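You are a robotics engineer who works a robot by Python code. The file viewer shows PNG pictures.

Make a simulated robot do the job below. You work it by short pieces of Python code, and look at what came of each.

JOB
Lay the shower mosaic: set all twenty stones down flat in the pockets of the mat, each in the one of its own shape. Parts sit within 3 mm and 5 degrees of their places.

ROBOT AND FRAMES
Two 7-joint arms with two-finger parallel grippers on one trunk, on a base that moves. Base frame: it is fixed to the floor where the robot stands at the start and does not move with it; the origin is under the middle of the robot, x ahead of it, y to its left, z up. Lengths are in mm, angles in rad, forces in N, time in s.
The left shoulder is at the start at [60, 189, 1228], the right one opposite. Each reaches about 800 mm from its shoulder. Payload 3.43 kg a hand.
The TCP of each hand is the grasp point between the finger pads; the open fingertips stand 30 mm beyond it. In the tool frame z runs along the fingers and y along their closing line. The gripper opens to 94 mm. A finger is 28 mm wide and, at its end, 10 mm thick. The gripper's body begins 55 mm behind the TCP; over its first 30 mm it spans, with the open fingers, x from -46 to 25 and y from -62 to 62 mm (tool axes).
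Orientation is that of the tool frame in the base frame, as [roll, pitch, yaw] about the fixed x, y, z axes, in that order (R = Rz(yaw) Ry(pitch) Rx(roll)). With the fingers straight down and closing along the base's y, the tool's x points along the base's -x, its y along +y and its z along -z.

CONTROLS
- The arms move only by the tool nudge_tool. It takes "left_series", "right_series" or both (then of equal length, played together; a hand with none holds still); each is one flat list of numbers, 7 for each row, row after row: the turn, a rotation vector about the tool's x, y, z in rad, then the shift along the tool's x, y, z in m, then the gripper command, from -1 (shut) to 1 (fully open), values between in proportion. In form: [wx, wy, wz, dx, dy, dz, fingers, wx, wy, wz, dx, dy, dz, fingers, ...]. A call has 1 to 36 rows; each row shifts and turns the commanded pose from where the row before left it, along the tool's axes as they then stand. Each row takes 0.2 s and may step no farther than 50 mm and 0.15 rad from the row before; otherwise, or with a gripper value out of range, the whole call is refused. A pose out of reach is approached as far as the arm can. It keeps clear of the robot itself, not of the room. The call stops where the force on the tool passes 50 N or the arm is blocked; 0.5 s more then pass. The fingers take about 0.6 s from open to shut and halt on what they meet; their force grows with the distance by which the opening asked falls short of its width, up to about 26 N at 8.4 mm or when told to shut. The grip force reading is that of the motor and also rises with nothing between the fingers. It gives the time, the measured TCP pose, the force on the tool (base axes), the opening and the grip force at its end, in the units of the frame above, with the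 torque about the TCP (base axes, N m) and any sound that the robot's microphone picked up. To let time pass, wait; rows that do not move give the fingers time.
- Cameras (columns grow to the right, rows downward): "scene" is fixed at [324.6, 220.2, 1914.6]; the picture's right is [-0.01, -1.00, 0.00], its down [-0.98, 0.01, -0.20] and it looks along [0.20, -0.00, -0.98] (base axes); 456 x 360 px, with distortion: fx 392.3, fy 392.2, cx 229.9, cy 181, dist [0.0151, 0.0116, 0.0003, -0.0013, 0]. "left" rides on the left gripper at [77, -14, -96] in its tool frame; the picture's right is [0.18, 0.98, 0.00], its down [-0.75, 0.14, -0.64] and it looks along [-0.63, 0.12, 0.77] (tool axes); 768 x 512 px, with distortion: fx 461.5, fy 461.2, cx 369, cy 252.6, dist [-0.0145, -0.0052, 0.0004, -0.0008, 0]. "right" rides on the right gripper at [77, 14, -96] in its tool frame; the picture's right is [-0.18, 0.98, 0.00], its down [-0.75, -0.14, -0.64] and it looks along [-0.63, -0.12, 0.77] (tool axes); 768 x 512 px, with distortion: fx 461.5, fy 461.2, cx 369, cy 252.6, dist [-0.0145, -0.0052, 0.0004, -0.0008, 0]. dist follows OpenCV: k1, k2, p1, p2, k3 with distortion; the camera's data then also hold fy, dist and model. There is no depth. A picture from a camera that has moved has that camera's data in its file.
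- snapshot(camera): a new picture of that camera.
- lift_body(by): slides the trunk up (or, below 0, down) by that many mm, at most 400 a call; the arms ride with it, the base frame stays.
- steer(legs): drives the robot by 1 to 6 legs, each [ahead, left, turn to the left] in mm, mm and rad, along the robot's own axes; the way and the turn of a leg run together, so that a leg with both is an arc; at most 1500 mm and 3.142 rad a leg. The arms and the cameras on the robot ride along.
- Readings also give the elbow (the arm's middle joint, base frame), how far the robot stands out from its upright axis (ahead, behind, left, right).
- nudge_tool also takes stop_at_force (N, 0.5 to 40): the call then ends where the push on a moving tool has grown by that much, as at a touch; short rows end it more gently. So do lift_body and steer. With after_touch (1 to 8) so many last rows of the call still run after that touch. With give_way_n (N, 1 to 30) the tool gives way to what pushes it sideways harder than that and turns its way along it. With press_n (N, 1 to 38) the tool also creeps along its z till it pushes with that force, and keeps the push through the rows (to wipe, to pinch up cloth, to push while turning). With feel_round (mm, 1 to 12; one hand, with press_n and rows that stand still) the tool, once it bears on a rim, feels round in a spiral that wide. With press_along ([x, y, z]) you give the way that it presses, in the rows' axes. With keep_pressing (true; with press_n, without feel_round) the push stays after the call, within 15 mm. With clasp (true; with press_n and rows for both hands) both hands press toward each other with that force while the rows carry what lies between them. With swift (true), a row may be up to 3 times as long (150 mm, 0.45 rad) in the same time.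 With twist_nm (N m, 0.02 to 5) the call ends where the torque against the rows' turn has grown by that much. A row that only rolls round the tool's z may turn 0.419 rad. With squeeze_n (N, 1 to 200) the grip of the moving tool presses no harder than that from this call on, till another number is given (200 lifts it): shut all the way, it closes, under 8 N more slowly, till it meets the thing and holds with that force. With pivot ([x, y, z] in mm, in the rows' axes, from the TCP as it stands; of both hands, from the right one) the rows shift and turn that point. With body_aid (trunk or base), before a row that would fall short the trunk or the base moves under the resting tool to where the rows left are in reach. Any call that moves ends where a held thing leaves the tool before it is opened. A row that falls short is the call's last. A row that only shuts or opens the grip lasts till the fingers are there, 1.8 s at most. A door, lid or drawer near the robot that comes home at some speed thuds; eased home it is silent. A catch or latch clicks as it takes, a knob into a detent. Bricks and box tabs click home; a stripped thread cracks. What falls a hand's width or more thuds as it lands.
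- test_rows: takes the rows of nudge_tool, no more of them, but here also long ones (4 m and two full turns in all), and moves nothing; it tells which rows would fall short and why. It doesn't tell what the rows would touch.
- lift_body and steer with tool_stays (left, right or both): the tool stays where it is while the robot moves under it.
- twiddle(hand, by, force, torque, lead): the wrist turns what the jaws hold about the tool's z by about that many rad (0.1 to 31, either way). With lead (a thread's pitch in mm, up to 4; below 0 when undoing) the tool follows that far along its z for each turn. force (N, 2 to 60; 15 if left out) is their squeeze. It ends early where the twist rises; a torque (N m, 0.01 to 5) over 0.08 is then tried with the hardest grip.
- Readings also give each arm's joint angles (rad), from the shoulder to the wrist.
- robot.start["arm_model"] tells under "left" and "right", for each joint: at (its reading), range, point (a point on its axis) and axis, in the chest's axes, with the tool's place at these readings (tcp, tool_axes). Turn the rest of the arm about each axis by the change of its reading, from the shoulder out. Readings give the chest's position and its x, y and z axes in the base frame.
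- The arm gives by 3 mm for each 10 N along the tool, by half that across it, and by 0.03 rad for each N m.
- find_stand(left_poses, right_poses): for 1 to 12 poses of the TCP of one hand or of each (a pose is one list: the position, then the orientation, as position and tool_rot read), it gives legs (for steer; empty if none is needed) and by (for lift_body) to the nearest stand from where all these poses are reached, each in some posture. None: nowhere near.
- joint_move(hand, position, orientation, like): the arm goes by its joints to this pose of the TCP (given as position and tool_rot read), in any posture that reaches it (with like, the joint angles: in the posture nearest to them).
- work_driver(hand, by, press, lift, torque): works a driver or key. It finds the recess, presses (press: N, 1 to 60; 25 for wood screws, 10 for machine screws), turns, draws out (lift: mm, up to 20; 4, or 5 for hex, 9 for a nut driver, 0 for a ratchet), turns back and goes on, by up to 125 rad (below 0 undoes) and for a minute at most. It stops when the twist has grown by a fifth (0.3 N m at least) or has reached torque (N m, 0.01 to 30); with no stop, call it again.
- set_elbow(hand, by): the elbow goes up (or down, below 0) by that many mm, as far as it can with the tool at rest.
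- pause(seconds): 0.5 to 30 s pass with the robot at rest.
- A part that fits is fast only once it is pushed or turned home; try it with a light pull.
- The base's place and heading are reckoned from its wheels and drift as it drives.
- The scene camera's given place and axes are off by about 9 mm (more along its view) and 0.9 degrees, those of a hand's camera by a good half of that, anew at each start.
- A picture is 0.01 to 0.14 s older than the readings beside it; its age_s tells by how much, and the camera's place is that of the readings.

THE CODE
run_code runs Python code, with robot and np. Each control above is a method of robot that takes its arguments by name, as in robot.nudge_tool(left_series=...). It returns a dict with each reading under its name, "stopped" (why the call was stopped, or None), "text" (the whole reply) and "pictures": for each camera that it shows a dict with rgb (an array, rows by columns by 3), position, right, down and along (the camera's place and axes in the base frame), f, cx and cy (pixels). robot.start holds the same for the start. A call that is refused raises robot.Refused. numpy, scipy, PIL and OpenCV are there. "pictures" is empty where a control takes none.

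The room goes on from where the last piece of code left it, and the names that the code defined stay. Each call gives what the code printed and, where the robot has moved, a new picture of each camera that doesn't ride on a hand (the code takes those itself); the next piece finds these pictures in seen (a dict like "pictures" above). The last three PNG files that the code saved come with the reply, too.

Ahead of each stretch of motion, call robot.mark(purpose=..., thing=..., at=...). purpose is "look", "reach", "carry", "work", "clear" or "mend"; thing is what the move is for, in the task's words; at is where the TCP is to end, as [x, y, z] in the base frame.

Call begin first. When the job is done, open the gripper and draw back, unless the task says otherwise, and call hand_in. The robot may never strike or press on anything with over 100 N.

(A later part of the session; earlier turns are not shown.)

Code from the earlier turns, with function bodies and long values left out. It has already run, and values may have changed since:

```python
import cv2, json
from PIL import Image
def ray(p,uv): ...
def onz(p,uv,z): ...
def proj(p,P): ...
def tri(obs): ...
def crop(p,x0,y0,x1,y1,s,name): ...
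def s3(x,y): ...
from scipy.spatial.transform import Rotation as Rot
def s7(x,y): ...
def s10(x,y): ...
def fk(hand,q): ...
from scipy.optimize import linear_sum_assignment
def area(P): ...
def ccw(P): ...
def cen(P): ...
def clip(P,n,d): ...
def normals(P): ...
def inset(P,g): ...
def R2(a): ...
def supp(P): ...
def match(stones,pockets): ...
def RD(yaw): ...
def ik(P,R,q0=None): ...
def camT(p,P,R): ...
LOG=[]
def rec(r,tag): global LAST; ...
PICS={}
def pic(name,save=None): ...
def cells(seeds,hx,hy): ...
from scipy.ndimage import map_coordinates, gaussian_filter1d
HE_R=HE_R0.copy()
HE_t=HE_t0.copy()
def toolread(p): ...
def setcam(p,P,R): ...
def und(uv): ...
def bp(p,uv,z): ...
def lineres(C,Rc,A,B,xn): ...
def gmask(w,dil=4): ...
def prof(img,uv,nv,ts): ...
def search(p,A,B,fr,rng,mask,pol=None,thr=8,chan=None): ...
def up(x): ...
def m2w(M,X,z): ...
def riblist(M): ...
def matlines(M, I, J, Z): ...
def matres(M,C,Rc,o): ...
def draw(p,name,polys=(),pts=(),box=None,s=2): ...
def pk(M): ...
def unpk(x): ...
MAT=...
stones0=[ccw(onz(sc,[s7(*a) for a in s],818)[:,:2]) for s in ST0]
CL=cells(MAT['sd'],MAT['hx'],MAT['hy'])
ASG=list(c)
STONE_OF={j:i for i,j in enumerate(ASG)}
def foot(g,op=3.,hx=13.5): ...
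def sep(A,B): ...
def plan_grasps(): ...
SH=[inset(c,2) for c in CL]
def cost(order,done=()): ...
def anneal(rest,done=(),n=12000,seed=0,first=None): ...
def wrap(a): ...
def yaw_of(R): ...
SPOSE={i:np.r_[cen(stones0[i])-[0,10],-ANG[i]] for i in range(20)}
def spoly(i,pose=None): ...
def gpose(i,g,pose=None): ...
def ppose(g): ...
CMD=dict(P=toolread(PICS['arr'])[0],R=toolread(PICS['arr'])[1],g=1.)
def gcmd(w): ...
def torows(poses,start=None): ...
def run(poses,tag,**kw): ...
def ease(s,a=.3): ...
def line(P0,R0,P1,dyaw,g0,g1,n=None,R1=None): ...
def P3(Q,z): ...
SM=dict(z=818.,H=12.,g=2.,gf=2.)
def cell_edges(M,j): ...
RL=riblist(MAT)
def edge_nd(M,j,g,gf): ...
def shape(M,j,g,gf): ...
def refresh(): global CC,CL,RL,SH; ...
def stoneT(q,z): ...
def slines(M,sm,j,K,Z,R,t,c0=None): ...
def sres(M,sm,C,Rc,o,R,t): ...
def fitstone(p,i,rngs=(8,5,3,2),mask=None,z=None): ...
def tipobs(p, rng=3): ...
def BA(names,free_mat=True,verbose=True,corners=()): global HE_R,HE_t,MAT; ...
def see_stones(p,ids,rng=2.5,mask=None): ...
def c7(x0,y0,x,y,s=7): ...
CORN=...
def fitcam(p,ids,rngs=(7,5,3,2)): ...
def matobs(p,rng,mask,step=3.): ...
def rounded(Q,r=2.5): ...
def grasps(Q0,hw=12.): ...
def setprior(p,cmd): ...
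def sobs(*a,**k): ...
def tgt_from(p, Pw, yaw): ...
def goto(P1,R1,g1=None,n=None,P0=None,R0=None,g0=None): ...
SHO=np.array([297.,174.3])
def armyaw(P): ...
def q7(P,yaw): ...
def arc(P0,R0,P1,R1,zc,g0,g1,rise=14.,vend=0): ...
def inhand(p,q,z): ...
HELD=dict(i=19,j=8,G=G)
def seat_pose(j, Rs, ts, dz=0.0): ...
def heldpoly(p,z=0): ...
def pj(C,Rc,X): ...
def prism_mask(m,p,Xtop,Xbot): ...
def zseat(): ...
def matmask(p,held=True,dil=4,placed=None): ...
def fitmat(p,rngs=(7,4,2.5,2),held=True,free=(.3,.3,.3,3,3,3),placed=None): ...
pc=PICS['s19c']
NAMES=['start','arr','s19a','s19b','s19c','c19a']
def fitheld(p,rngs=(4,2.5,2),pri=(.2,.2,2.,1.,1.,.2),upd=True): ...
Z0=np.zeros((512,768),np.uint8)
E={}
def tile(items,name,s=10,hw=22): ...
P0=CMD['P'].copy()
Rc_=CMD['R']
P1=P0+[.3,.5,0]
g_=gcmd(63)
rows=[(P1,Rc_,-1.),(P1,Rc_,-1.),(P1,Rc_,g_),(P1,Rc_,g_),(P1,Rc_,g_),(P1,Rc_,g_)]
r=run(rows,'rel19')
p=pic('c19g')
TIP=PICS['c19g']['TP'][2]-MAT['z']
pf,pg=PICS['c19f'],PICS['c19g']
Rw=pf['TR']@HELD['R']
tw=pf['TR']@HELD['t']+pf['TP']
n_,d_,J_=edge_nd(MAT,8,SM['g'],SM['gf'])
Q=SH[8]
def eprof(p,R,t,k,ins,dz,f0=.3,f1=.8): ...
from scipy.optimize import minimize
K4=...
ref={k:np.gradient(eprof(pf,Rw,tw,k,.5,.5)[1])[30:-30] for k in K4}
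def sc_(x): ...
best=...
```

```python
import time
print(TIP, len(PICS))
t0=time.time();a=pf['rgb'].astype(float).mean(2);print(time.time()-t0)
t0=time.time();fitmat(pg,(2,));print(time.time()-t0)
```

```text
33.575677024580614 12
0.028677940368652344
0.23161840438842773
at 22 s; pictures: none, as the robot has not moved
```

```python
def gray(p):
    if 'gr' not in p: p['gr']=p['rgb'].astype(np.float32).mean(2)
    return p['gr']
def eprof(p,R,t,k,ins,dz,f0=.3,f1=.8):
    on=np.abs(Q@n_[k]-d_[k])<1e-6;a,b=Q[on]-CC[8];fr=np.linspace(f0,f1,20)[:,None];X=a+(b-a)*fr
    offs=np.arange(-1.6,1.61,.1);XX=(X[None]+n_[k]*(offs[:,None,None]-ins)).reshape(-1,2)
    uv=pj(p['C'],p['Rc'],P3(XX,dz)@R.T+t)
    return map_coordinates(gray(p),[uv[:,1],uv[:,0]],order=1).reshape(len(offs),-1).mean(1)
ref={k:np.gradient(eprof(pf,Rw,tw,k,.5,.5)) for k in K4}
def sc_(x):
    R=Rot.from_euler('z',x[3]/30).as_matrix()@Rw;s=0
    for k in K4:
        g=np.gradient(eprof(pg,R,tw+x[:3],k,.5,.5));s+=g@ref[k]/np.linalg.norm(g)/np.linalg.norm(ref[k])
    return -s
t0=time.time()
for z in(-4,-4.7,-5.4):
    x0=np.array([.8,.5,z,0]);b=minimize(sc_,x0,method='Nelder-Mead',options=dict(initial_simplex=x0+np.r_[np.zeros((1,4)),np.eye(4)*.3],maxfev=200))
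    print(b.x,round(b.fun,2),'top over ribs',round(tw[2]+b.x[2]-MAT['z'],2),'xy off',(tw+b.x[:3])[:2]-m2w(MAT,CC[8],0)[0,:2])
print('tool moved',pg['TP']-pf['TP'],time.time()-t0)
```

```text
[ 0.92  0.26 -4.51 -0.02] -3.89 top over ribs 8.47 xy off [ 0.47 -0.35]
[ 0.92  0.26 -4.51 -0.02] -3.89 top over ribs 8.47 xy off [ 0.47 -0.35]
[ 0.92  0.26 -4.51 -0.03] -3.89 top over ribs 8.47 xy off [ 0.47 -0.35]
tool moved [1.28 0.96 0.01] 1.3606314659118652
at 22 s; pictures: none, as the robot has not moved
```

```python
PLACED=[8];SEAT=8.45
def zseat(): return MAT['z']+SEAT
def seat_pose(j,Rs,ts,dz=0.):
    Rw=Rot.from_euler('z',MAT['phi']).as_matrix();tw=m2w(MAT,CC[j],zseat()+dz)[0]
    Rt=Rw@Rs.T;return tw-Rt@ts,Rt
SEEN={19,18,17,14,13,9,8,16,12,11,15};ONB=set(range(19))
def update_unseen():
    ids=sorted(SEEN);X=np.array([np.r_[cen(stones0[i])-[570,490],1] for i in ids]);Y=np.array([SPOSE[i][:2] for i in ids])
    M=np.linalg.lstsq(X,Y,rcond=None)[0]
    for i in range(20):
        if i not in SEEN: SPOSE[i][:2]=np.r_[cen(stones0[i])-[570,490],1]@M
    return np.abs(X@M-Y).max()
print(update_unseen())
C,A=match(stones0,[inset(c,1) for c in CL]);r_,c_=linear_sum_assignment(C);print(list(c_)==ASG)
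print('angle check',{i:round(np.degrees(wrap(SPOSE[i][2]+np.radians(A[i,ASG[i]]))),1) for i in SEEN})
for i in range(20):
    if i not in SEEN: SPOSE[i][2]=-np.radians(A[i,ASG[i]])
GR=plan_grasps()
for j in range(20):
    i=STONE_OF[j];g=max(GR[j],key=lambda g:g['score'])
    print(j,i,'cost %.2f next %.2f'%(C[i,j],np.delete(C[i],j).min()),'reach',int(np.linalg.norm(gpose(i,g)[0]-SHO)),int(np.linalg.norm(ppose(g)[0]-SHO)),'q1 %.2f'%(armyaw(gpose(i,g)[0])+.895))
print([(g['k'],g['s'],round(g['score'],1),int(g['w']),sorted(g['blk']),int(np.linalg.norm(ppose(g)[0]-SHO))) for g in GR[4]])
t0=time.time()
for seed in range(3):
    c_,o_=anneal([j for j in range(20) if j!=8],done=[8],n=5000,seed=seed);print(round(c_,2),o_,[j for k,j in enumerate(o_) if all(g['blk']&set(o_[:k]+[8]) for g in GR[j])],time.time()-t0)
```

```text
0.9004748400108156
True
angle check {8: np.float64(-0.7), 9: np.float64(2.3), 11: np.float64(0.7), 12: np.float64(0.4), 13: np.float64(1.3), 14: np.float64(-1.0), 15: np.float64(2.0), 16: np.float64(-0.7), 17: np.float64(0.7), 18: np.float64(1.9), 19: np.float64(1.3)}
0 18 cost 1.58 next 2.78 reach 288 469 q1 1.71
1 10 cost 0.78 next 2.39 reach 520 473 q1 2.04
2 5 cost 1.93 next 2.18 reach 567 497 q1 1.93
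3 15 cost 0.85 next 2.48 reach 472 518 q1 2.18
4 2 cost 1.33 next 3.55 reach 527 551 q1 1.59
5 17 cost 0.71 next 2.58 reach 331 422 q1 1.91
6 1 cost 1.60 next 1.80 reach 571 448 q1 1.72
7 4 cost 0.92 next 2.00 reach 472 476 q1 1.27
8 19 cost 1.09 next 2.03 reach 237 501 q1 1.44
9 7 cost 0.85 next 3.98 reach 465 529 q1 1.67
10 13 cost 0.94 next 3.49 reach 341 384 q1 1.56
11 16 cost 0.54 next 2.34 reach 401 387 q1 2.07
12 9 cost 1.38 next 2.26 reach 394 418 q1 1.28
13 0 cost 1.31 next 2.79 reach 622 451 q1 1.83
14 6 cost 0.75 next 3.22 reach 513 474 q1 1.81
15 12 cost 1.27 next 2.34 reach 392 332 q1 1.76
16 3 cost 1.52 next 2.55 reach 494 353 q1 1.45
17 11 cost 0.82 next 2.52 reach 450 393 q1 1.93
18 8 cost 0.94 next 3.14 reach 414 426 q1 1.50
19 14 cost 1.77 next 3.24 reach 321 467 q1 1.33
[(1, np.float64(0.0), np.float64(9.4), 45, [8, 9], 551), (2, np.float64(1.0), np.float64(8.4), 66, [3, 9], 553), (2, np.float64(4.0), np.float64(8.3), 66, [3, 8, 9], 550)]
6.51 [9, 12, 10, 1, 19, 3, 15, 17, 4, 18, 14, 2, 6, 7, 11, 16, 13, 0, 5] [4, 14, 7, 16, 13, 5] 0.9561436176300049
6.41 [17, 9, 0, 3, 10, 19, 18, 12, 4, 14, 1, 2, 6, 15, 11, 16, 5, 7, 13] [4, 14, 16, 5, 7, 13] 1.948368787765503
6.41 [3, 10, 15, 17, 19, 18, 9, 0, 12, 4, 14, 2, 1, 6, 11, 16, 7, 13, 5] [4, 14, 16, 7, 13, 5] 3.0783181190490723
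at 22 s; pictures: none, as the robot has not moved
```

```python
ORDER=[12,19,9,3,0,10,17,18,15,1,4,14,2,6,11,16,7,13,5]
print(cost(ORDER,[8]),[j for k,j in enumerate(ORDER) if all(g['blk']&set(ORDER[:k]+[8]) for g in GR[j])])
_ENDC={}
_edge_nd=edge_nd
def edge_nd(M,j,g,gf):
    key=(j,g,gf,M['hx'],M['hy'],M['sd'].tobytes())
    if key not in _ENDC:
        if len(_ENDC)>3000: _ENDC.clear()
        _ENDC[key]=_edge_nd(M,j,g,gf)
    return _ENDC[key]
def prof(img,uv,nv,ts):
    X=uv[:,None,:]+nv[:,None,:]*ts[None,:,None];tv=np.c_[-nv[:,1],nv[:,0]];out=0
    for o in (-1,0,1):
        Y=np.clip(X+o*tv[:,None,:],-5,800).astype(np.float32);out=out+cv2.remap(img,Y[...,0],Y[...,1],cv2.INTER_LINEAR,borderMode=cv2.BORDER_REPLICATE)
    return out/3
def rob(r,s=.4): return np.sign(r)*np.sqrt(2*s*s*(np.sqrt(1+(r/s)**2)-1))
def cau(r,s): return 1/np.sqrt(1+(r/s)**2)
def loc(o):
    if len(o['K']): o['A'],o['B']=slines(MAT,SM,o['j'],o['K'],o['Z'],np.eye(3),np.zeros(3))
    return o
def ores(C,Rc,o,R,t): return lineres(C,Rc,o['A']@R.T+t,o['B']@R.T+t,o['xn'])
def gn(fun,x,pri,s,its=4):
    # fun -> (raw px residuals, weights); pri(x) -> prior residuals ; Cauchy weights
    for it in range(its):
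        r,w=fun(x);w=w*cau(r,s);q=pri(x);J=np.zeros((len(r)+len(q),len(x)))
        for c in range(len(x)):
            y=x.copy();y[c]+=1e-4;J[:,c]=np.r_[(fun(y)[0]-r)*w,pri(y)-q]/1e-4
        Hh=J.T@J;dx=-np.linalg.solve(Hh,J.T@np.r_[r*w,q]);x=x+dx
        if np.abs(dx).max()<.005: break
    return x,np.linalg.inv(Hh),fun(x)[0]
SSIG={i:(np.array([.3,.3,.3]) if i in SEEN else np.array([1.5,1.5,1.2])) for i in range(20)}
for i in (9,8,16,12,11,15): SSIG[i]=np.array([.6,.6,.5])
def dpose(P0,R0,d): return P0+d[:3],Rot.from_rotvec(d[3:6]/100).as_matrix()@R0
def visible(p,X,m=30):
    uv=pj(p['C'],p['Rc'],X);return ((uv[:,0]>-m)&(uv[:,0]<768+m)&(uv[:,1]>-m)&(uv[:,1]<370)).any()
def fitboard(p,free=None,rngs=(8,4,2.5,2),psig=.7,upd=True):
    P0,R0=p['prior'];setcam(p,P0,R0);mask=gmask(p['w'],3);img=p['rgb'].astype(np.float32)
    ids=[i for i in sorted(ONB) if visible(p,P3(spoly(i),SM['z']),0)];x=np.zeros(6+3*len(ids))
    sg=np.concatenate([[psig]*3,[.1,.1,.12]]+[np.array([3,3,3.]) if i==free else SSIG[i] for i in ids])
    def sp(x,a): return stoneT(SPOSE[ids[a]]+x[6+3*a:9+3*a]/[1,1,30],SM['z'])
    for rng in rngs:
        O=[(a,loc(sobs(p,ASG[i],*sp(x,a),rng,mask,step=1.5,inner=False,chan=img))) for a,i in enumerate(ids)];O=[(a,o) for a,o in O if len(o['K'])>12]
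        w=np.concatenate([o['wt'] for a,o in O])*.7
        def fun(x):
            P,R=dpose(P0,R0,x);C=P+R@HE_t;Rc=HE_R@R.T;return np.concatenate([ores(C,Rc,o,*sp(x,a)) for a,o in O]),w
        x,cov,r=gn(fun,x,lambda x:x/sg,max(.5,rng/3));setcam(p,*dpose(P0,R0,x))
    p['bo']={};sd=np.sqrt(np.diag(cov));k=0
    for a,o in O:
        o['r']=r[k:k+len(o['K'])];k+=len(o['K']);i=ids[a];p['bo'][i]=o;o['d']=x[6+3*a:9+3*a];o['pose']=SPOSE[i]+o['d']/[1,1,30]
    if upd:
        for a,o in O:
            i=ids[a]
            if len(o['K'])>45 or i==free: SPOSE[i]=o['pose'];SSIG[i]=np.maximum(sd[6+3*a:9+3*a],.2)
    return x[:6],sd[:3]
def edge_report(o): return {f"{k}{'f' if z else ''}":(round(float(np.median(o['r'][(o['K']==k)&(o['Z']==z)])),1),int(((o['K']==k)&(o['Z']==z)).sum())) for k,z in sorted(set(zip(o['K'].tolist(),o['Z'].tolist())))}
# placed stones as landmarks
PP={8:np.r_[m2w(MAT,CC[8],0)[0,:2]+[.47,-.35],MAT['phi']]};PSIG={8:np.array([.2,.2,.2])}
def heldmask(p,held,dil=3):
    m=np.zeros((512,768),np.uint8)
    if held: prism_mask(m,p,heldpoly(p,1),heldpoly(p,-SM['H']-1))
    return cv2.dilate(m,np.ones((2*dil+1,2*dil+1),np.uint8))|gmask(p['w'],3)
def matmask(p,held=True,dil=3,placed=None):
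    m=np.zeros((512,768),np.uint8)
    if held: prism_mask(m,p,heldpoly(p),heldpoly(p,-SM['H']))
    for j in (PLACED if placed is None else placed):
        R,t=stoneT(PP[j],zseat());X=P3(SH[j]-CC[j],0)@R.T+t
        if visible(p,X,150): prism_mask(m,p,X,X-[0,0,SEAT])
    return cv2.dilate(m,np.ones((2*dil+1,2*dil+1),np.uint8))|gmask(p['w'])
def fitmat2(p,held=True,rngs=(7,4,2.5,2),upd=True,psig=1.):
    P0,R0=p['prior'];setcam(p,P0,R0);img=p['rgb'].astype(np.float32);p['placed']=list(PLACED);p['held']=(HELD['j'],HELD['R'].copy(),HELD['t'].copy()) if held else None
    ids=[j for j in PLACED if visible(p,m2w(MAT,SH[j],zseat()),0)];x=np.zeros(6+3*len(ids))
    sg=np.concatenate([[psig]*3,[.1,.1,.12]]+[PSIG[j] for j in ids])
    def sp(x,a): return stoneT(PP[ids[a]]+x[6+3*a:9+3*a]/[1,1,30],zseat())
    for rng in rngs:
        mo=matobs(p,rng,matmask(p,held),step=2.);A,B,_=matlines(MAT,mo['I'],mo['J'],mo['Z']) if len(mo['I']) else (np.zeros((0,3)),)*3;hm=heldmask(p,held);O=[]
        for a,j in enumerate(ids):
            try: o=loc(sobs(p,j,*sp(x,a),min(rng,4),hm,step=2.,inner=False,foot=False,chan=img,thr=8))
            except Exception: continue
            if len(o['K'])>8: O.append((a,o))
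        w=np.concatenate([mo['wt']]+[o['wt']*.5 for a,o in O])
        def fun(x):
            P,R=dpose(P0,R0,x);C=P+R@HE_t;Rc=HE_R@R.T;return np.concatenate([lineres(C,Rc,A,B,mo['xn'])]+[ores(C,Rc,o,*sp(x,a)) for a,o in O]),w
        x,cov,r=gn(fun,x,lambda x:x/sg,max(.5,rng/3),its=3);setcam(p,*dpose(P0,R0,x))
    p['mo']=mo;p['po']={};sd=np.sqrt(np.diag(cov));k=len(mo['I']);mo['r']=r[:k]
    for a,o in O:
        o['r']=r[k:k+len(o['K'])];k+=len(o['K']);j=ids[a];p['po'][j]=o;o['d']=x[6+3*a:9+3*a]
        if upd and np.median(np.abs(o['r']))<.5: PP[j]=PP[j]+o['d']/[1,1,30];PSIG[j]=np.maximum(sd[6+3*a:9+3*a],.15)
    return f"mat n={len(mo['I'])} med={np.median(np.abs(mo['r'])):.2f} sd={sd[:3]} stones="+str({j:(len(o['K']),round(float(np.median(np.abs(o['r']))),1)) for j,o in p['po'].items()})
t0=time.time();pg['prior']=toolread(pg);old=pg['TP'].copy();print(fitmat2(pg,held=False,upd=False),pg['TP']-old,pg['po'][8]['d'],time.time()-t0)
ONB.add(19);old=pc['TP'].copy();print(fitboard(pc,free=19,upd=False),pc['TP']-old,edge_report(pc['bo'][19]),time.time()-t0);ONB.discard(19)
```

```text
6.448213956940581 [4, 14, 16, 7, 13, 5]
mat n=506 med=0.18 sd=[0.05 0.05 0.07] stones={8: (32, 0.2)} [ 0.02  0.01 -0.  ] [ 0.06 -0.05 -0.03] 0.3791379928588867
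(array([ 0.28, -0.13, -0.34, -0.  ,  0.  , -0.02]), array([0.26, 0.32, 0.27])) [ 0.12 -0.35  0.05] {'0': (0.3, 20), '2f': (-0.1, 13), '3f': (0.2, 25), '5': (-0.0, 21)} 0.5799338817596436
at 22 s; pictures: none, as the robot has not moved
```

```python
def landmarks(xy,yaw,w):
    p=dict(w=w);setcam(p,np.r_[xy,860.],RD(yaw));m=matmask(p,held=False);X=[]
    for i,j,a,b,L in RL:
        if i>j and L>8: X+=list(a+(b-a)*(np.arange(2,L-2,4)/L)[:,None])
    X=m2w(MAT,np.array(X),MAT['z']);uv=pj(p['C'],p['Rc'],X);ok=(uv[:,0]>3)&(uv[:,0]<764)&(uv[:,1]>3)&(uv[:,1]<500)&(np.linalg.norm(X[:,:2]-xy,axis=1)>38)
    u=uv[ok].astype(int);return int((m[u[:,1],u[:,0]]==0).sum())
def choose(j,show=True):
    i=STONE_OF[j];opts=[];q0=q7(CMD['P'],yaw_of(CMD['R']))
    for g in GR[j]:
        blk=bool(g['blk']&set(PLACED));a,ya=gpose(i,g);b,yb=ppose(g);q=SPOSE[i]
        F=[(f-CC[j])@R2(q[2]).T+q[:2] for f in foot(g,op=7.5,hx=14)]
        clr=min([99]+[sep(f,spoly(k)) for f in F for k in ONB if k!=i and np.linalg.norm(SPOSE[k][:2]-q[:2])<135])
        for fl in(0,np.pi):
            qa,qb=q7(a,ya+fl),q7(b,yb+fl)
            if max(abs(qa),abs(qb))>2.75: continue
            t1=abs(qa-q0+wrap(armyaw(a)-armyaw(CMD['P'])));t2=abs(qb-qa+wrap(armyaw(b)-armyaw(a)))
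            lm=landmarks(b,yb+fl,g['w'])
            c=3*blk+.45*max(0,9.5-g['score'])+.5*(max(t1,1.2)+max(t2,1.2))+.12*abs(qb)+(5+2-clr if clr<2 else 0)+max(0,60-lm)*.03
            opts.append((c,g,fl,blk,clr,qa,qb,t1,t2,lm))
    opts.sort(key=lambda o:o[0])
    if show:
        for c,g,fl,blk,clr,qa,qb,t1,t2,lm in opts[:3]: print(f"  P{j} S{i} c={c:.2f} k={g['k']} s={g['s']} score={g['score']:.1f} w={g['w']:.1f} blk={blk} clr={clr:.0f} q7={qa:.2f},{qb:.2f} turn={t1:.2f},{t2:.2f} lm={lm}")
    return opts[0]
COL={0:'white',1:'white',2:'white',12:'white',3:'black',4:'black',6:'black',18:'black',5:'sand',7:'sand',8:'sand',16:'sand',9:'grey',14:'grey',15:'grey',17:'grey',10:'green',11:'green',13:'green',19:'green'}
def fl3(P): return [round(float(v),1) for v in P]
ZC=886.
def run_long(rows,tag,**kw):
    assert len(rows)<=36,len(rows)
    return run(rows,tag,**kw)
def shot(name):
    p=pic(name);setprior(p,(CMD['P'],CMD['R']));setcam(p,*p['prior']);return p
def reach(j,depth=6.5,opt=None):
    global JOB
    c,g,fl,blk,*_=opt or choose(j);i=STONE_OF[j];JOB=dict(i=i,j=j,g=g,fl=fl,blk=blk,d=depth)
    xy,ya=gpose(i,g);P1=np.r_[xy,SM['z']+TIP-depth];rows=arc(CMD['P'],CMD['R'],P1,RD(ya+fl),ZC,CMD['g'],gcmd(g['w']+14),rise=15,vend=2)
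    robot.mark(purpose='reach',thing=f'{COL[i]} stone',at=fl3(P1))
    run_long(rows,f'reach{i}');return look_stone()
def look_stone(tag='a'):
    i=JOB['i'];p=shot(f's{i}{tag}');d,sd=fitboard(p);o=p['bo'][i]
    xy,ya=gpose(i,JOB['g']);e=np.r_[xy,SM['z']+TIP-JOB['d']]-p['TP'];JOB['p']=p;JOB['e']=e;JOB['ey']=wrap(ya+JOB['fl']-yaw_of(p['TR']))
    print('  tool-cmd',p['TP']-CMD['P'],'sd',sd,'stone moved',o['d'],'edges',edge_report(o));print('  grasp err (tool)',p['TR'].T@e,'yaw %.1f'%np.degrees(JOB['ey']),{k:(len(v['K']),round(float(np.median(np.abs(v['r']))),1)) for k,v in p['bo'].items()})
    draw(p,'a.png',[(P3(spoly(k),SM['z']),(0,255,255)) for k in p['bo']],[(v['uv'],(255,255,0)) for v in p['bo'].values()],box=(60,0,700,380),s=2)
    return p
reach(12);
```

```text
P12 S9 c=2.18 k=4 s=0.0 score=10.3 w=52.5 blk=False clr=17 q7=-0.96,2.44 turn=0.27,2.57 lm=171
  P12 S9 c=2.38 k=5 s=-9.0 score=8.8 w=51.6 blk=False clr=16 q7=-2.59,0.84 turn=1.35,2.57 lm=178
  P12 S9 c=2.45 k=5 s=-14.0 score=8.6 w=51.6 blk=False clr=11 q7=-2.59,0.85 turn=1.35,2.57 lm=185
reach9 t 25.0 stop None P [663.6, 323.7, 847.1] rot [3.141, 0.001, 2.568] F [0.1, 0.0, -1.0] w 66.1 gf 0.0
    ["left joints allow a turn about the tool's z of: [1.92, -3.84]"]
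  tool-cmd [0.22 1.65 1.49] sd [0.25 0.25 0.26] stone moved [-0.51 -0.28 -0.8 ] edges {'0f': (0.0, 13), '1': (-0.2, 12), '2': (-0.0, 22), '3': (0.0, 7), '4': (-0.1, 24), '5f': (0.1, 21)}
  grasp err (tool) [-0.41 -2.02  1.49] yaw -1.4 {3: (37, 0.4), 4: (24, 0.1), 8: (54, 0.1), 9: (99, 0.2), 14: (25, 0.2)}
at 25 s; pictures: scene, a.png
```

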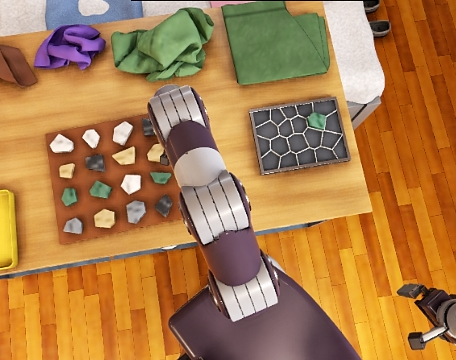

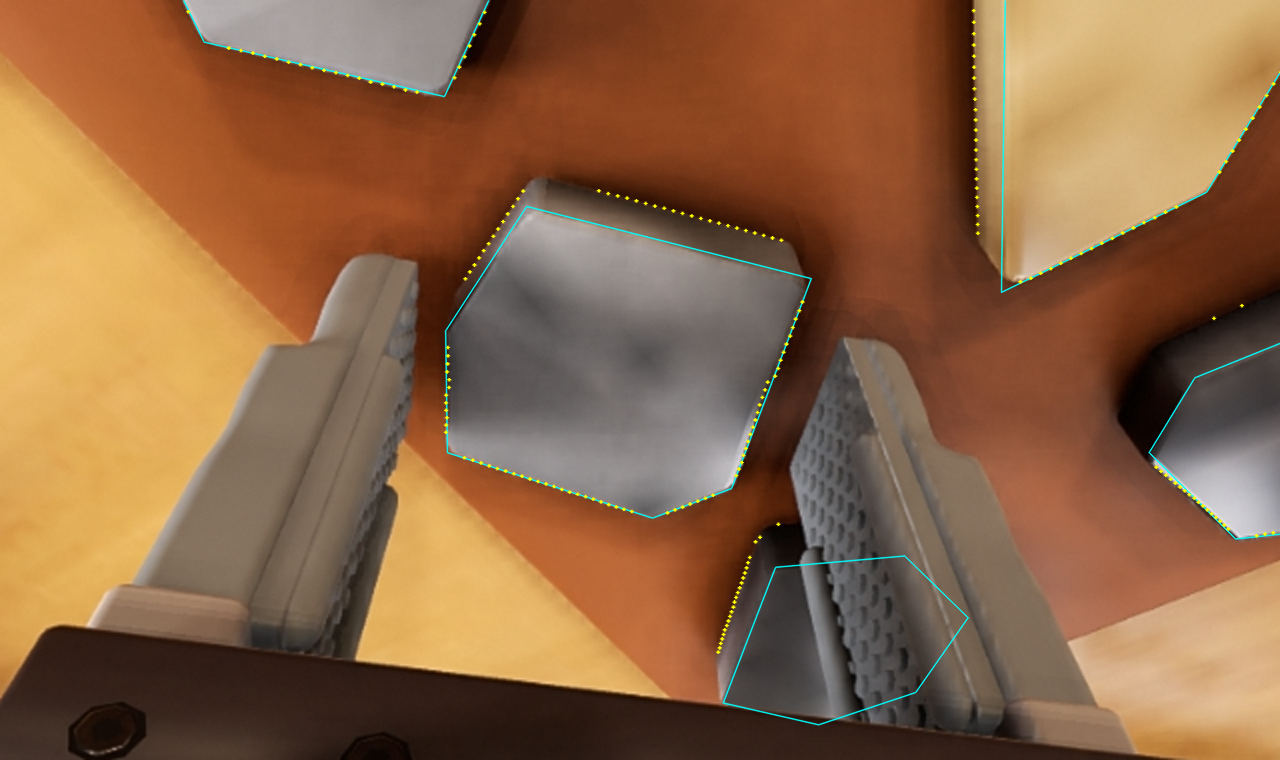

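```python
def grip(kz=.6):
    global HELD
    i=JOB['i'];p=JOB['p'];e=JOB['e']*[1,1,kz];P1=CMD['P']+e;R1=RD(yaw_of(CMD['R'])+JOB['ey'])
    rows=[(P1,R1,CMD['g'])] if (np.abs(e).max()>.5 or abs(JOB['ey'])>.015) else []
    if not rows: P1,R1=CMD['P'],CMD['R']
    run(rows+[(P1,R1,-1.)],f'grip{i}',squeeze_n=12)
    p=shot(f's{i}g');d,sd=fitboard(p,free=i,rngs=(6,3,2,2));o=p['bo'][i]
    HELD=dict(i=i,j=JOB['j']);HELD['R'],HELD['t']=inhand(p,SPOSE[i],SM['z']);HELD['p']=p
    print('  tool-cmd',p['TP']-CMD['P'],'sd',sd,'stone moved',o['d'],'edges',edge_report(o))
    print('  depth %.2f'%(TIP-HELD['t'][2]),'w expected %.1f'%JOB['g']['w'],'in hand',HELD['t'],'free fit',fitheld(p,pri=(.2,.2,.2,1,1,.2),upd=False))
    draw(p,'b.png',[(P3(spoly(k),SM['z']),(0,255,255)) for k in p['bo']],[(v['uv'],(255,255,0)) for v in p['bo'].values()],box=(190,40,560,340),s=2)
    return p
grip();
```

```text
grip9 t 26.3 stop None P [662.4, 322.2, 846.4] rot [3.141, -0.003, 2.543] F [-0.4, 0.7, 0.5] w 52.4 gf 10.3
    ["left joints allow a turn about the tool's z of: [1.92, -4.014]"]
  tool-cmd [0.01 1.92 0.95] sd [0.24 0.23 0.28] stone moved [ 0.27 -0.03 -0.25] edges {'0f': (0.1, 13), '2': (0.1, 22), '3': (0.2, 7), '4': (-0.1, 2), '5f': (0.2, 22)}
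  depth 6.44 w expected 52.5 in hand [-0.67  1.37 27.13] free fit (101, 154, 0.07, array([ 0.14, -0.01, -0.19, -0.04, -0.09,  0.12]))
at 26 s; pictures: scene, b.png
```

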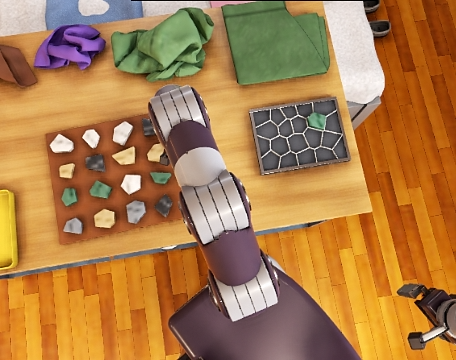

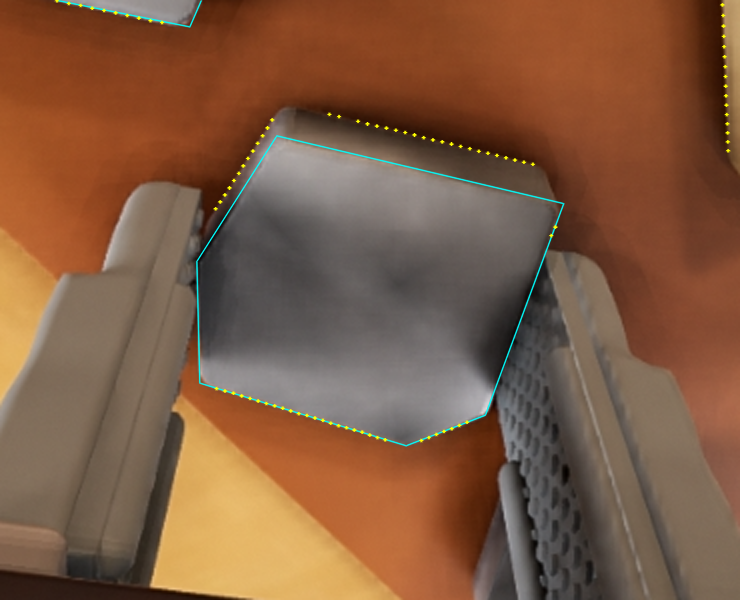

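```python
OFF=np.zeros(3)
def carry(hov=9.7):
    i,j=HELD['i'],HELD['j'];Pt,Rt=seat_pose(j,HELD['R'],HELD['t'],hov)
    robot.mark(purpose='carry',thing=f'{COL[i]} stone to its pocket',at=fl3(Pt-[0,0,hov]))
    ONB.discard(i)
    run_long(arc(CMD['P'],CMD['R'],Pt-OFF,RD(yaw_of(Rt)),ZC,-1.,-1.,rise=16,vend=2),f'carry{i}')
    return look_pocket('a')
def togo(p,dz=0):
    Pt,Rt=seat_pose(HELD['j'],HELD['R'],HELD['t'],dz)
    # keep the tool upright: only its yaw is changed; the stone's centre is brought to the pocket's
    ey=wrap(yaw_of(Rt)-yaw_of(p['TR']));Rn=Rot.from_euler('z',ey).as_matrix()@p['TR']
    return m2w(MAT,CC[HELD['j']],zseat()+dz)[0]-Rn@HELD['t']-p['TP'],ey
def gaps(p):
    j=HELD['j'];X=heldpoly(p,-SM['H'])[:,:2];X=(X-MAT['c'])@R2(MAT['phi']);n,d,J=edge_nd(MAT,j,MAT['w']/2,0.)
    return d-(X@n.T).max(0)
def look_pocket(tag,name='a.png'):
    i=HELD['i'];p=shot(f'c{i}{tag}');s=fitmat2(p);print('  ',s,'tool-cmd',p['TP']-CMD['P'])
    h=fitheld(p,rngs=(3,2),pri=(.2,.2,1.,.5,.5,.2),upd=False);print('   held check',h)
    e,ey=togo(p);JOB['p']=p;JOB['e']=e;JOB['ey']=ey
    print('   to go',e,'yaw %.2f'%np.degrees(ey),'gaps',gaps(p),'tips over ribs %.2f'%(p['TP'][2]-TIP-MAT['z']))
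    draw(p,name,[(heldpoly(p),(0,255,255))],[(p['mo']['uv'],(0,255,0)),(p['ho']['uv'],(255,255,0))]+[(o['uv'],(255,0,255)) for o in p['po'].values()],box=(40,0,720,380),s=2)
    return p
carry();
```

```text
carry9 t 32.2 stop None P [675.4, -5.5, 862.4] rot [3.138, 0.002, -1.14] F [-0.9, -0.6, -1.6] w 52.4 gf 10.5
    ["left joints allow a turn about the tool's z of: [5.411, -0.524]"]
   mat n=606 med=0.26 sd=[0.07 0.06 0.1 ] stones={} tool-cmd [ 1.7  -1.51  1.7 ]
   held check (103, 154, 0.13, array([ 0.27, -0.31, -0.42, -0.3 ,  0.47, -0.15]))
   to go [ -1.57   1.42 -11.4 ] yaw 0.39 gaps [-0.54  0.25  2.56  2.89  1.62 -0.99] tips over ribs 13.40
at 32 s; pictures: scene, a.png
```

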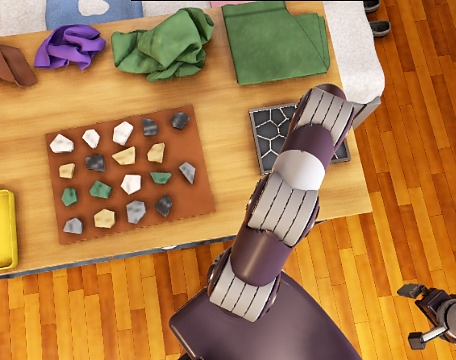

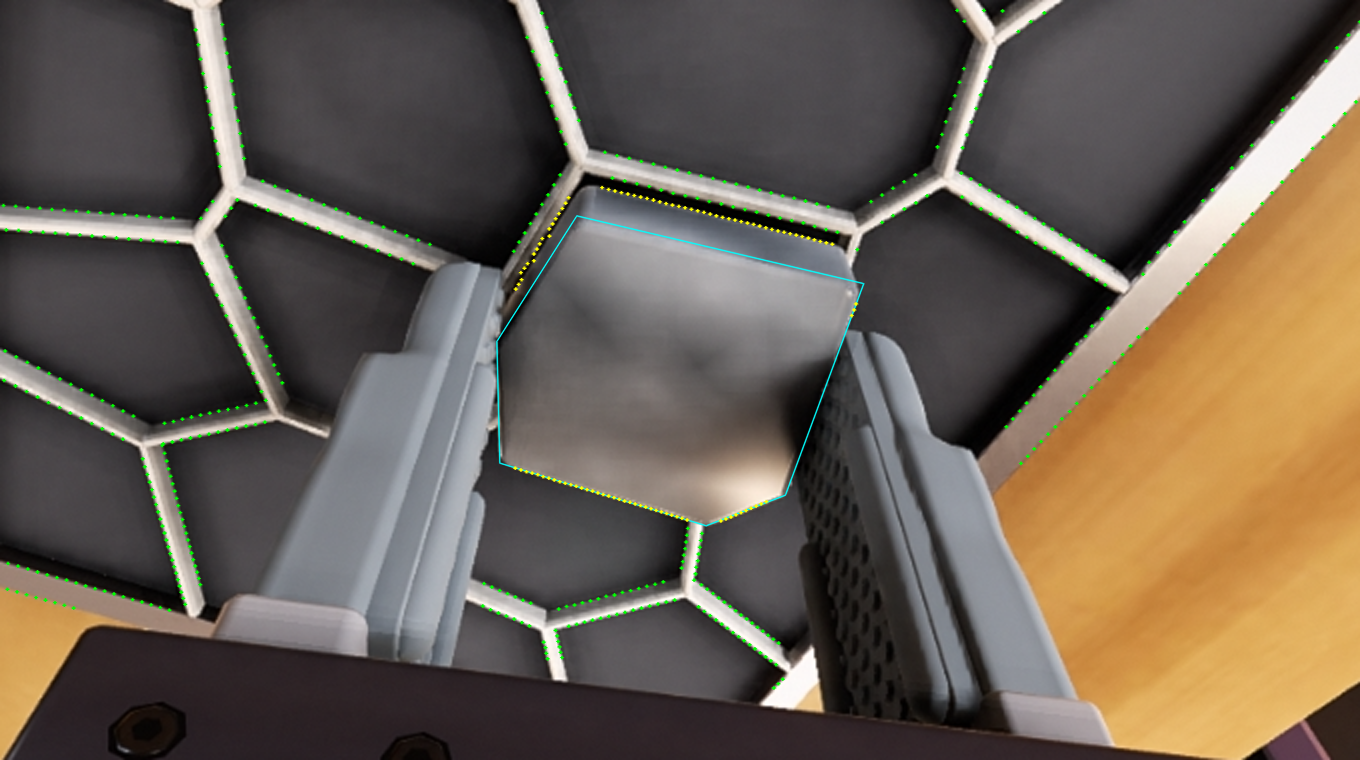

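```python
def addBA(n):
    p=PICS[n];p['prior']=toolread(p);p['sig']=np.array([.8,.8,.8,.1,.1,.12])
    if n not in NAMES: NAMES.append(n)
def reBA(verbose=True):
    global SEAT,TIP
    old=dict(MAT);oh=HE_t.copy();t0=time.time();keep={i:SPOSE[i].copy() for i in SPOSE}
    rel={j:np.r_[(PP[j][:2]-MAT['c'])@R2(MAT['phi'])-CC[j],PP[j][2]-MAT['phi']] for j in PP}
    BA(NAMES,corners=CORN,verbose=verbose)
    for i in keep: SPOSE[i]=keep[i]
    for j in PP: PP[j]=np.r_[m2w(MAT,CC[j]+rel[j][:2],0)[0,:2],rel[j][2]+MAT['phi']]
    TIP=PICS['c19g']['TP'][2]-MAT['z'];print('TIP',TIP,'took',time.time()-t0)
addBA('c19g');addBA('c9a');reBA()
p=PICS['c9a'];print(p['TP']-CMD['P'],toolread(p)[0]-CMD['P'])
pg_=HELD['p'];print(fitheld(pg_,pri=(.2,.2,2,1,1,.2)),HELD['t'])
print(fitmat2(p,rngs=(2.5,2)),togo(p),gaps(p))
```

```text
start [ 4.69 -4.09  0.08 -0.   -0.   -1.53] med 0.04 588
  arr [ 0.63  0.25 -0.29  0.03 -0.02  0.03] med 0.08 933
  s19a [-0.12 -0.09  0.06  0.01 -0.01 -0.03] med 0.06 657
  s19b [-0.1  -0.06  0.3  -0.02 -0.01  0.05] med 0.07 316
  s19c [ 0.15  0.21 -0.39 -0.02  0.   -0.  ] med 0.11 222
  c19a [-0.16  0.02 -0.64 -0.01 -0.01 -0.03] med 0.06 521
  c19b [-0.6   0.01  0.78 -0.02  0.02  0.08] med 0.08 537
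  c19g [-0.02  0.92 -0.09  0.01 -0.01  0.02] med 0.08 512
  c9a [ 0.79 -1.17  0.14 -0.02 -0.01 -0.07] med 0.08 612
HE [ 2.15 -1.03 -2.87 -0.03  0.48  0.26] +- [0.25 0.26 0.29 0.11 0.14 0.2 ]
MAT [698.66 -12.3   16.77  90.77 123.64   4.17   2.3    9.09 817.05] +- [0.36 0.36 0.22 0.3  0.41 0.13 0.04 0.12 0.68]
SM [819.05  12.14   2.06   1.21  13.46] +- [1.05 0.26 0.17 0.23 0.11] corner [ 0.21  0.22  0.49 -0.4  -0.69 -0.54 -0.44  1.46  0.41  0.34 -0.38 -0.   -0.21  0.13  0.3  -0.31]
TIP 32.830809650786136 took 6.095351934432983
[ 1.16 -0.99  1.88] [0.37 0.18 1.75]
(99, 155, 0.07, array([ 0.15, -0.03, -0.19,  0.02, -0.06,  0.49])) [-0.52  1.34 26.94]
mat n=608 med=0.19 sd=[0.07 0.06 0.09] stones={} (array([ -1.38,   1.34, -10.91]), np.float64(0.010603771830487219)) [-0.44  0.24  2.28  2.56  1.31 -0.96]
at 32 s; pictures: none, as the robot has not moved
```

```python
def reseat():
    global SEAT
    SEAT=TIP-(pc['TP'][2]-SM['z'])-4.51;print('SEAT',SEAT)
reseat()
def lower(dz=.2,tag='b',n=4):
    p=JOB['p'];e,ey=togo(p,dz);P0=CMD['P'].copy();R1=RD(yaw_of(CMD['R'])+ey)
    fr=[.2,.5,.8,1.] if n==4 else np.arange(1,n+1)/n
    rows=[(np.r_[P0[:2]+e[:2],P0[2]+e[2]*f],R1,-1.) for f in fr];off=p['TP']-P0
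    r=run(rows,f"set{HELD['i']}",stop_at_force=4)
    if r['stopped']: CMD['P'][2]=r['left_position'][2]-1
    q=look_pocket(tag,'b.png')
    if r['stopped']: CMD['P'][2]=q['TP'][2]-.8
    return r
lower();
```

```text
SEAT 7.796681535092025
set9 t 33.6 stop stopped in row 4 (left hand): the force on the tool changed by as much as was asked; the commanded pose now lies on the row's line, as far along as the tool got P [672.9, -3.9, 854.8] rot [3.139, 0.003, -1.132] F [-1.1, 0.0, -0.2] w 52.4 gf 9.9
    ["left joints allow a turn about the tool's z of: [5.411, -0.524]", "stopped in row 4 (left hand): the force on the tool changed by as much as was asked; the commanded pose now lies on the row's line, as far along as the tool got"]
   mat n=516 med=0.18 sd=[0.06 0.06 0.08] stones={} tool-cmd [ 0.9  -1.84  1.51]
   held check (103, 155, 0.06, array([ 0.24,  0.06, -0.26,  0.42,  0.11, -0.15]))
   to go [ 0.27  0.83 -3.53] yaw 0.13 gaps [1.25 1.54 1.52 0.93 0.22 0.28] tips over ribs 5.43
at 34 s; pictures: scene, b.png
```

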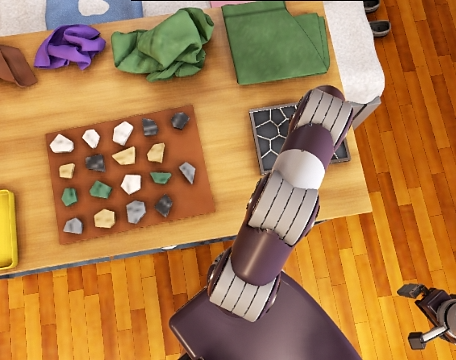

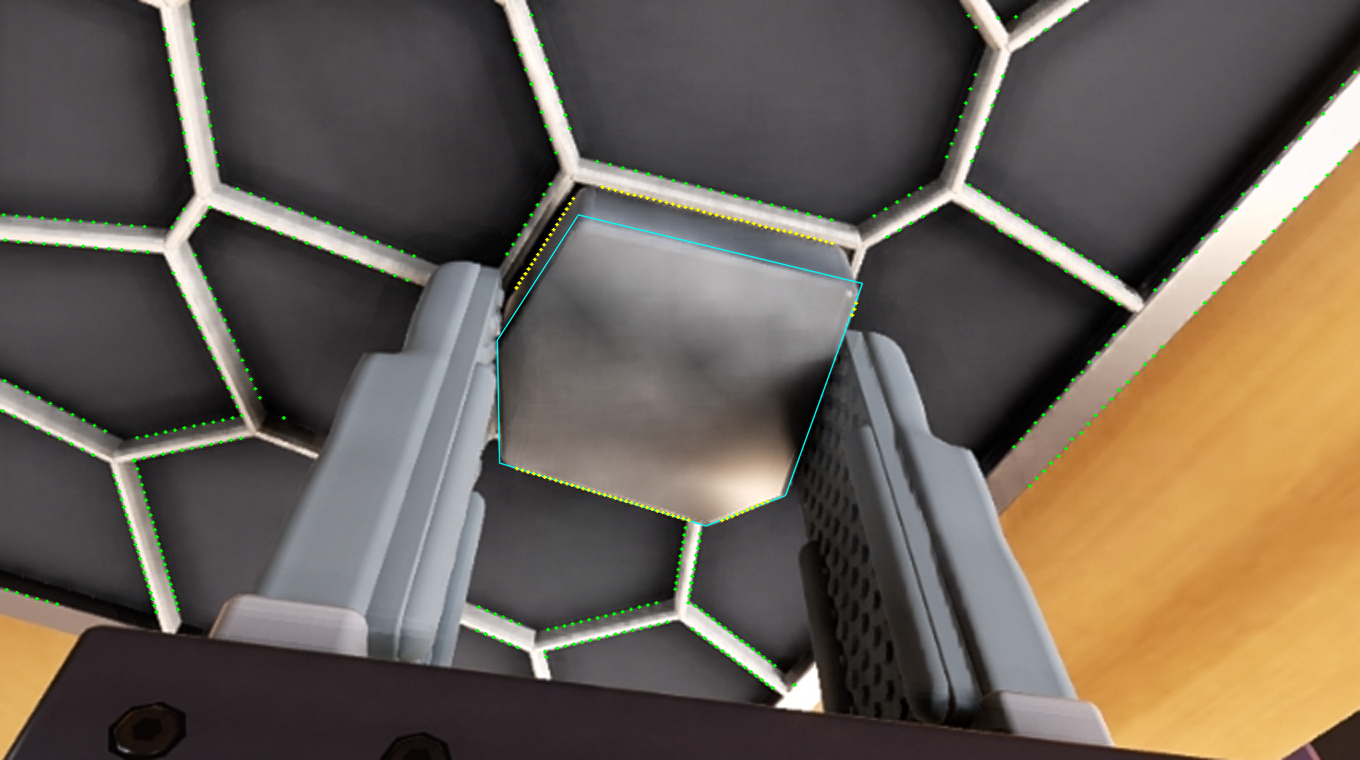

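```python
crop(JOB['p'],280,65,490,165,7,'a.png')
def slide(dz=.2,k=1.2,tag='c',F=6):
    p=JOB['p'];e,ey=togo(p,dz);P0=CMD['P'].copy();R1=RD(yaw_of(CMD['R'])+ey)
    rows=[(np.r_[P0[:2]+e[:2]*k,P0[2]+e[2]*f],R1,-1.) for f in (.1,.35,.7,1.)]
    r=run(rows,f"slide{HELD['i']}",stop_at_force=F)
    if r['stopped']: CMD['P'][2]=r['left_position'][2]-1
    q=look_pocket(tag,'b.png')
    if r['stopped']: CMD['P'][2]=q['TP'][2]-.8
    return r
slide();
```

```text
slide9 t 34.6 stop None P [672.0, -3.2, 851.9] rot [3.142, -0.002, -1.125] F [0.3, -1.1, -0.8] w 52.4 gf 10.0
    ["left joints allow a turn about the tool's z of: [5.411, -0.524]"]
   mat n=505 med=0.18 sd=[0.06 0.06 0.08] stones={} tool-cmd [ 1.04 -1.54  1.53]
   held check (99, 155, 0.17, array([-0.06, -0.38,  0.01, -0.68,  0.45, -0.47]))
   to go [-0.3  -0.42 -0.93] yaw -0.24 gaps [0.54 0.41 0.45 0.93 1.28 1.12] tips over ribs 2.83
at 35 s; pictures: scene, a.png, b.png
```

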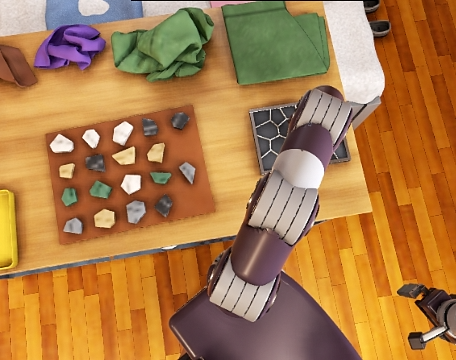

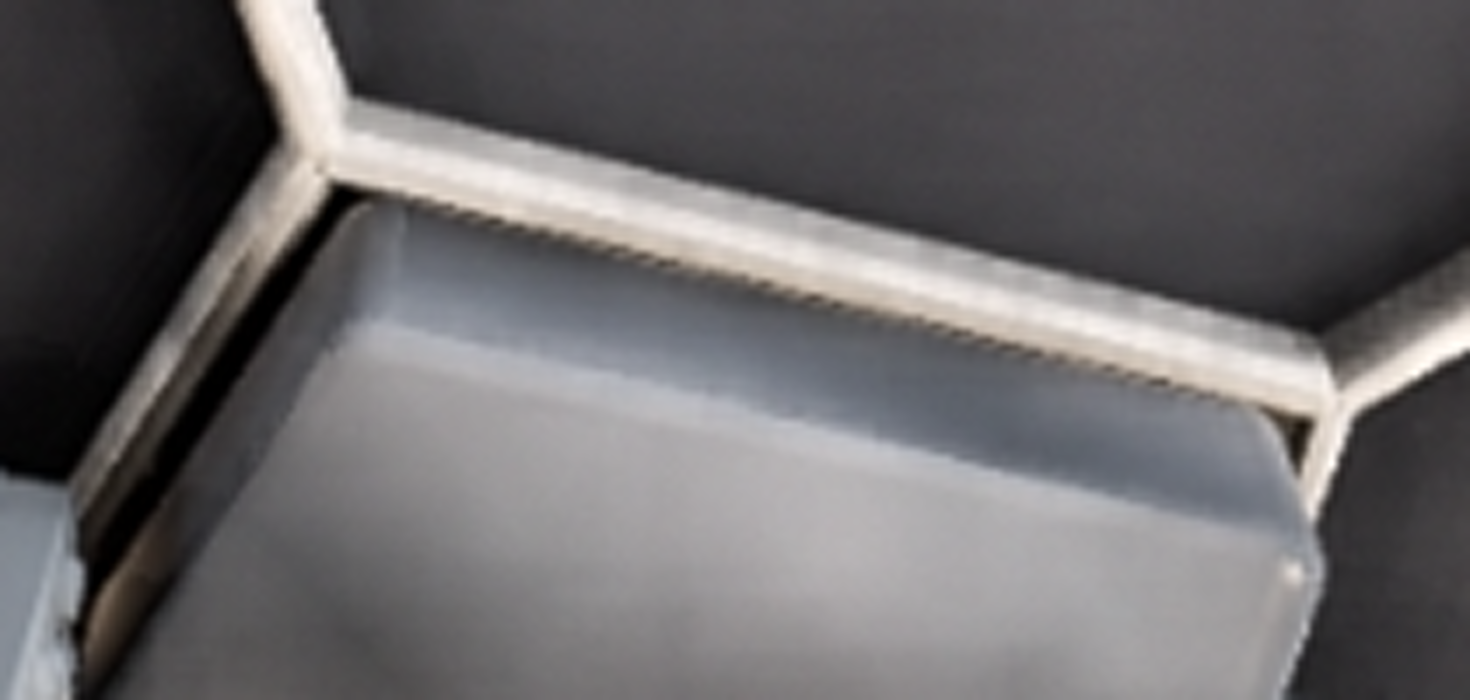

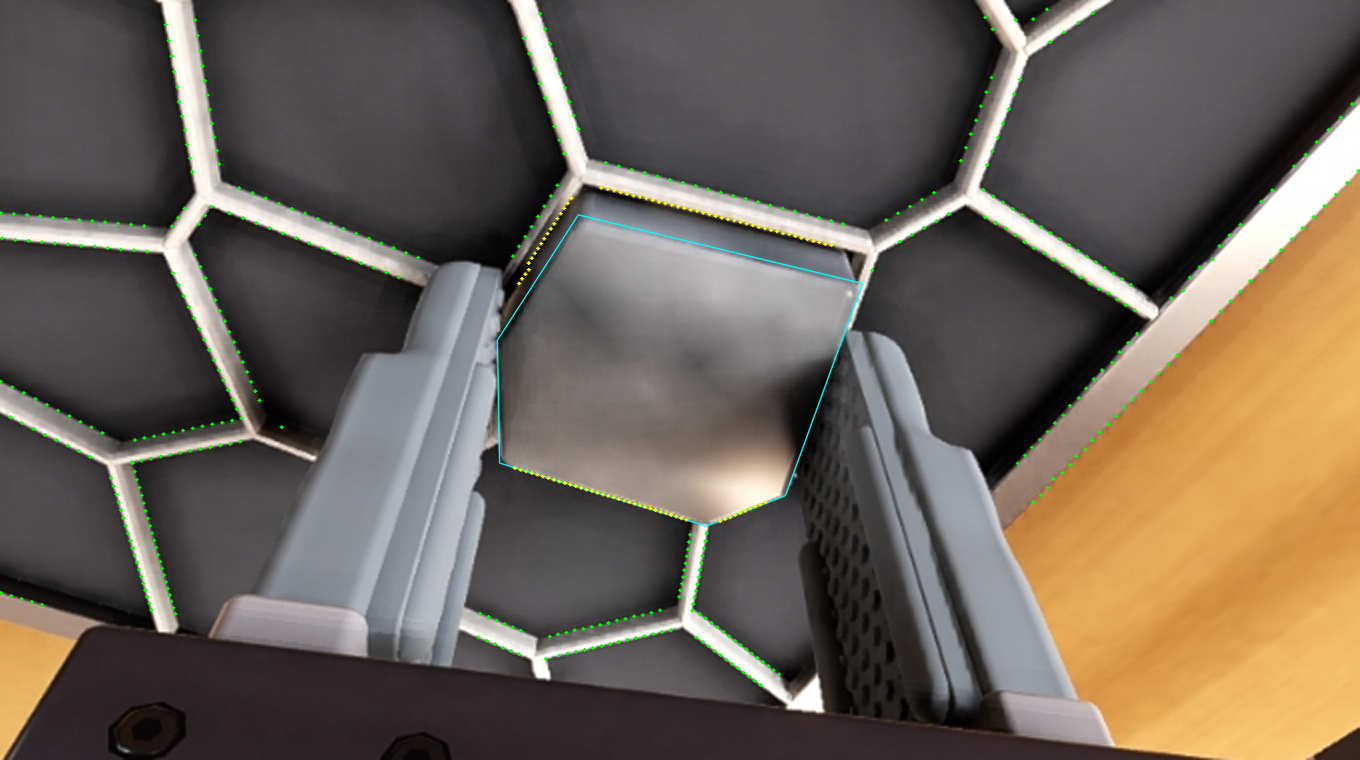

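```python
cm={L['tag']:L for L in LOG}
seq=[('c19a','carry19'),('c19b','low19'),('c19c','set19'),('c19e','set19b'),('c19f','set19c'),('c19g','rel19'),('c9a','carry9'),('c9b','set9'),('c9c','slide9')]
def errtab(seq,refit=()):
    cm={L['tag']:L for L in LOG}
    for n,t in seq:
        p=PICS[n];Pc,Rc=cm[t]['cmd']
        a=armyaw(Pc);Bm=Rot.from_euler('z',a).as_matrix()
        e=Bm.T@(p['TP']-Pc);rv=Bm.T@Rot.from_matrix(p['TR']@Rc.T).as_rotvec()*1000
        print(n.ljust(6),'cmd r,t %.2f %.2f'%(np.linalg.norm(Pc[:2]-SHO),a*np.linalg.norm(Pc[:2]-SHO) if 0 else a*450),'err r,t,z',e,'tilt mrad',rv.round(1),'wrist t %.2f r %.2f'%(e[1]-rv[0]*.205,e[0]+rv[1]*.205),'q',np.array(cm[t]['left_joint angles'])[[0,4,5,6]].tolist())
sv=dict(HELD);HELD=dict(j=8,i=19);HELD['R'],HELD['t']=inhand(pc,pc['bo'][19]['pose'],SM['z']);PLACED=[]
for n in ['c19c','c19e','c19f']:
    p=PICS[n];p['prior']=(p['TP'].copy(),toolread(p)[1]);fitmat2(p,rngs=(3,2))
HELD=sv;PLACED=[8]
errtab(seq)
```

```text
c19a   cmd r,t 502.52 -227.74 err r,t,z [ 0.05 -1.09 -0.58] tilt mrad [-2.7 -1.6  1.9] wrist t -0.54 r -0.28 q [0.389, 0.003, 0.672, -0.339]
c19b   cmd r,t 501.82 -224.74 err r,t,z [-0.88 -0.22  0.84] tilt mrad [1.8 1.8 2. ] wrist t -0.60 r -0.50 q [0.394, -0.007, 0.646, -0.335]
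c19c   cmd r,t 503.18 -225.38 err r,t,z [-1.08  0.62  6.31] tilt mrad [ 0.7  1.7 -1.6] wrist t 0.47 r -0.73 q [0.398, 0.002, 0.646, -0.344]
c19e   cmd r,t 503.33 -226.38 err r,t,z [-0.69  0.79  7.53] tilt mrad [-0.7  3.5 -2.2] wrist t 0.93 r 0.03 q [0.396, 0.005, 0.648, -0.346]
c19f   cmd r,t 503.08 -226.35 err r,t,z [-0.99  0.09  6.29] tilt mrad [ 0.7  1.3 -2.8] wrist t -0.06 r -0.73 q [0.394, 0.003, 0.644, -0.346]
c19g   cmd r,t 503.10 -225.83 err r,t,z [-0.35  0.99  0.78] tilt mrad [ 0.1  2.9 -3.2] wrist t 0.98 r 0.24 q [0.398, 0.003, 0.648, -0.347]
c9a    cmd r,t 418.56 -199.87 err r,t,z [ 1.48 -0.39  1.89] tilt mrad [-1.4  3.4 -6. ] wrist t -0.11 r 2.16 q [0.454, 0.003, 0.361, 2.443]
c9b    cmd r,t 416.74 -199.21 err r,t,z [ 1.6  -1.28  5.22] tilt mrad [-0.6  3.9 -8.3] wrist t -1.15 r 2.40 q [0.454, 0.003, 0.351, 2.452]
c9c    cmd r,t 416.61 -198.09 err r,t,z [ 1.6  -0.95  1.53] tilt mrad [-0.4 -0.6 -4.1] wrist t -0.87 r 1.47 q [0.456, 0.0, 0.342, 2.459]
at 35 s; pictures: none, as the robot has not moved
```

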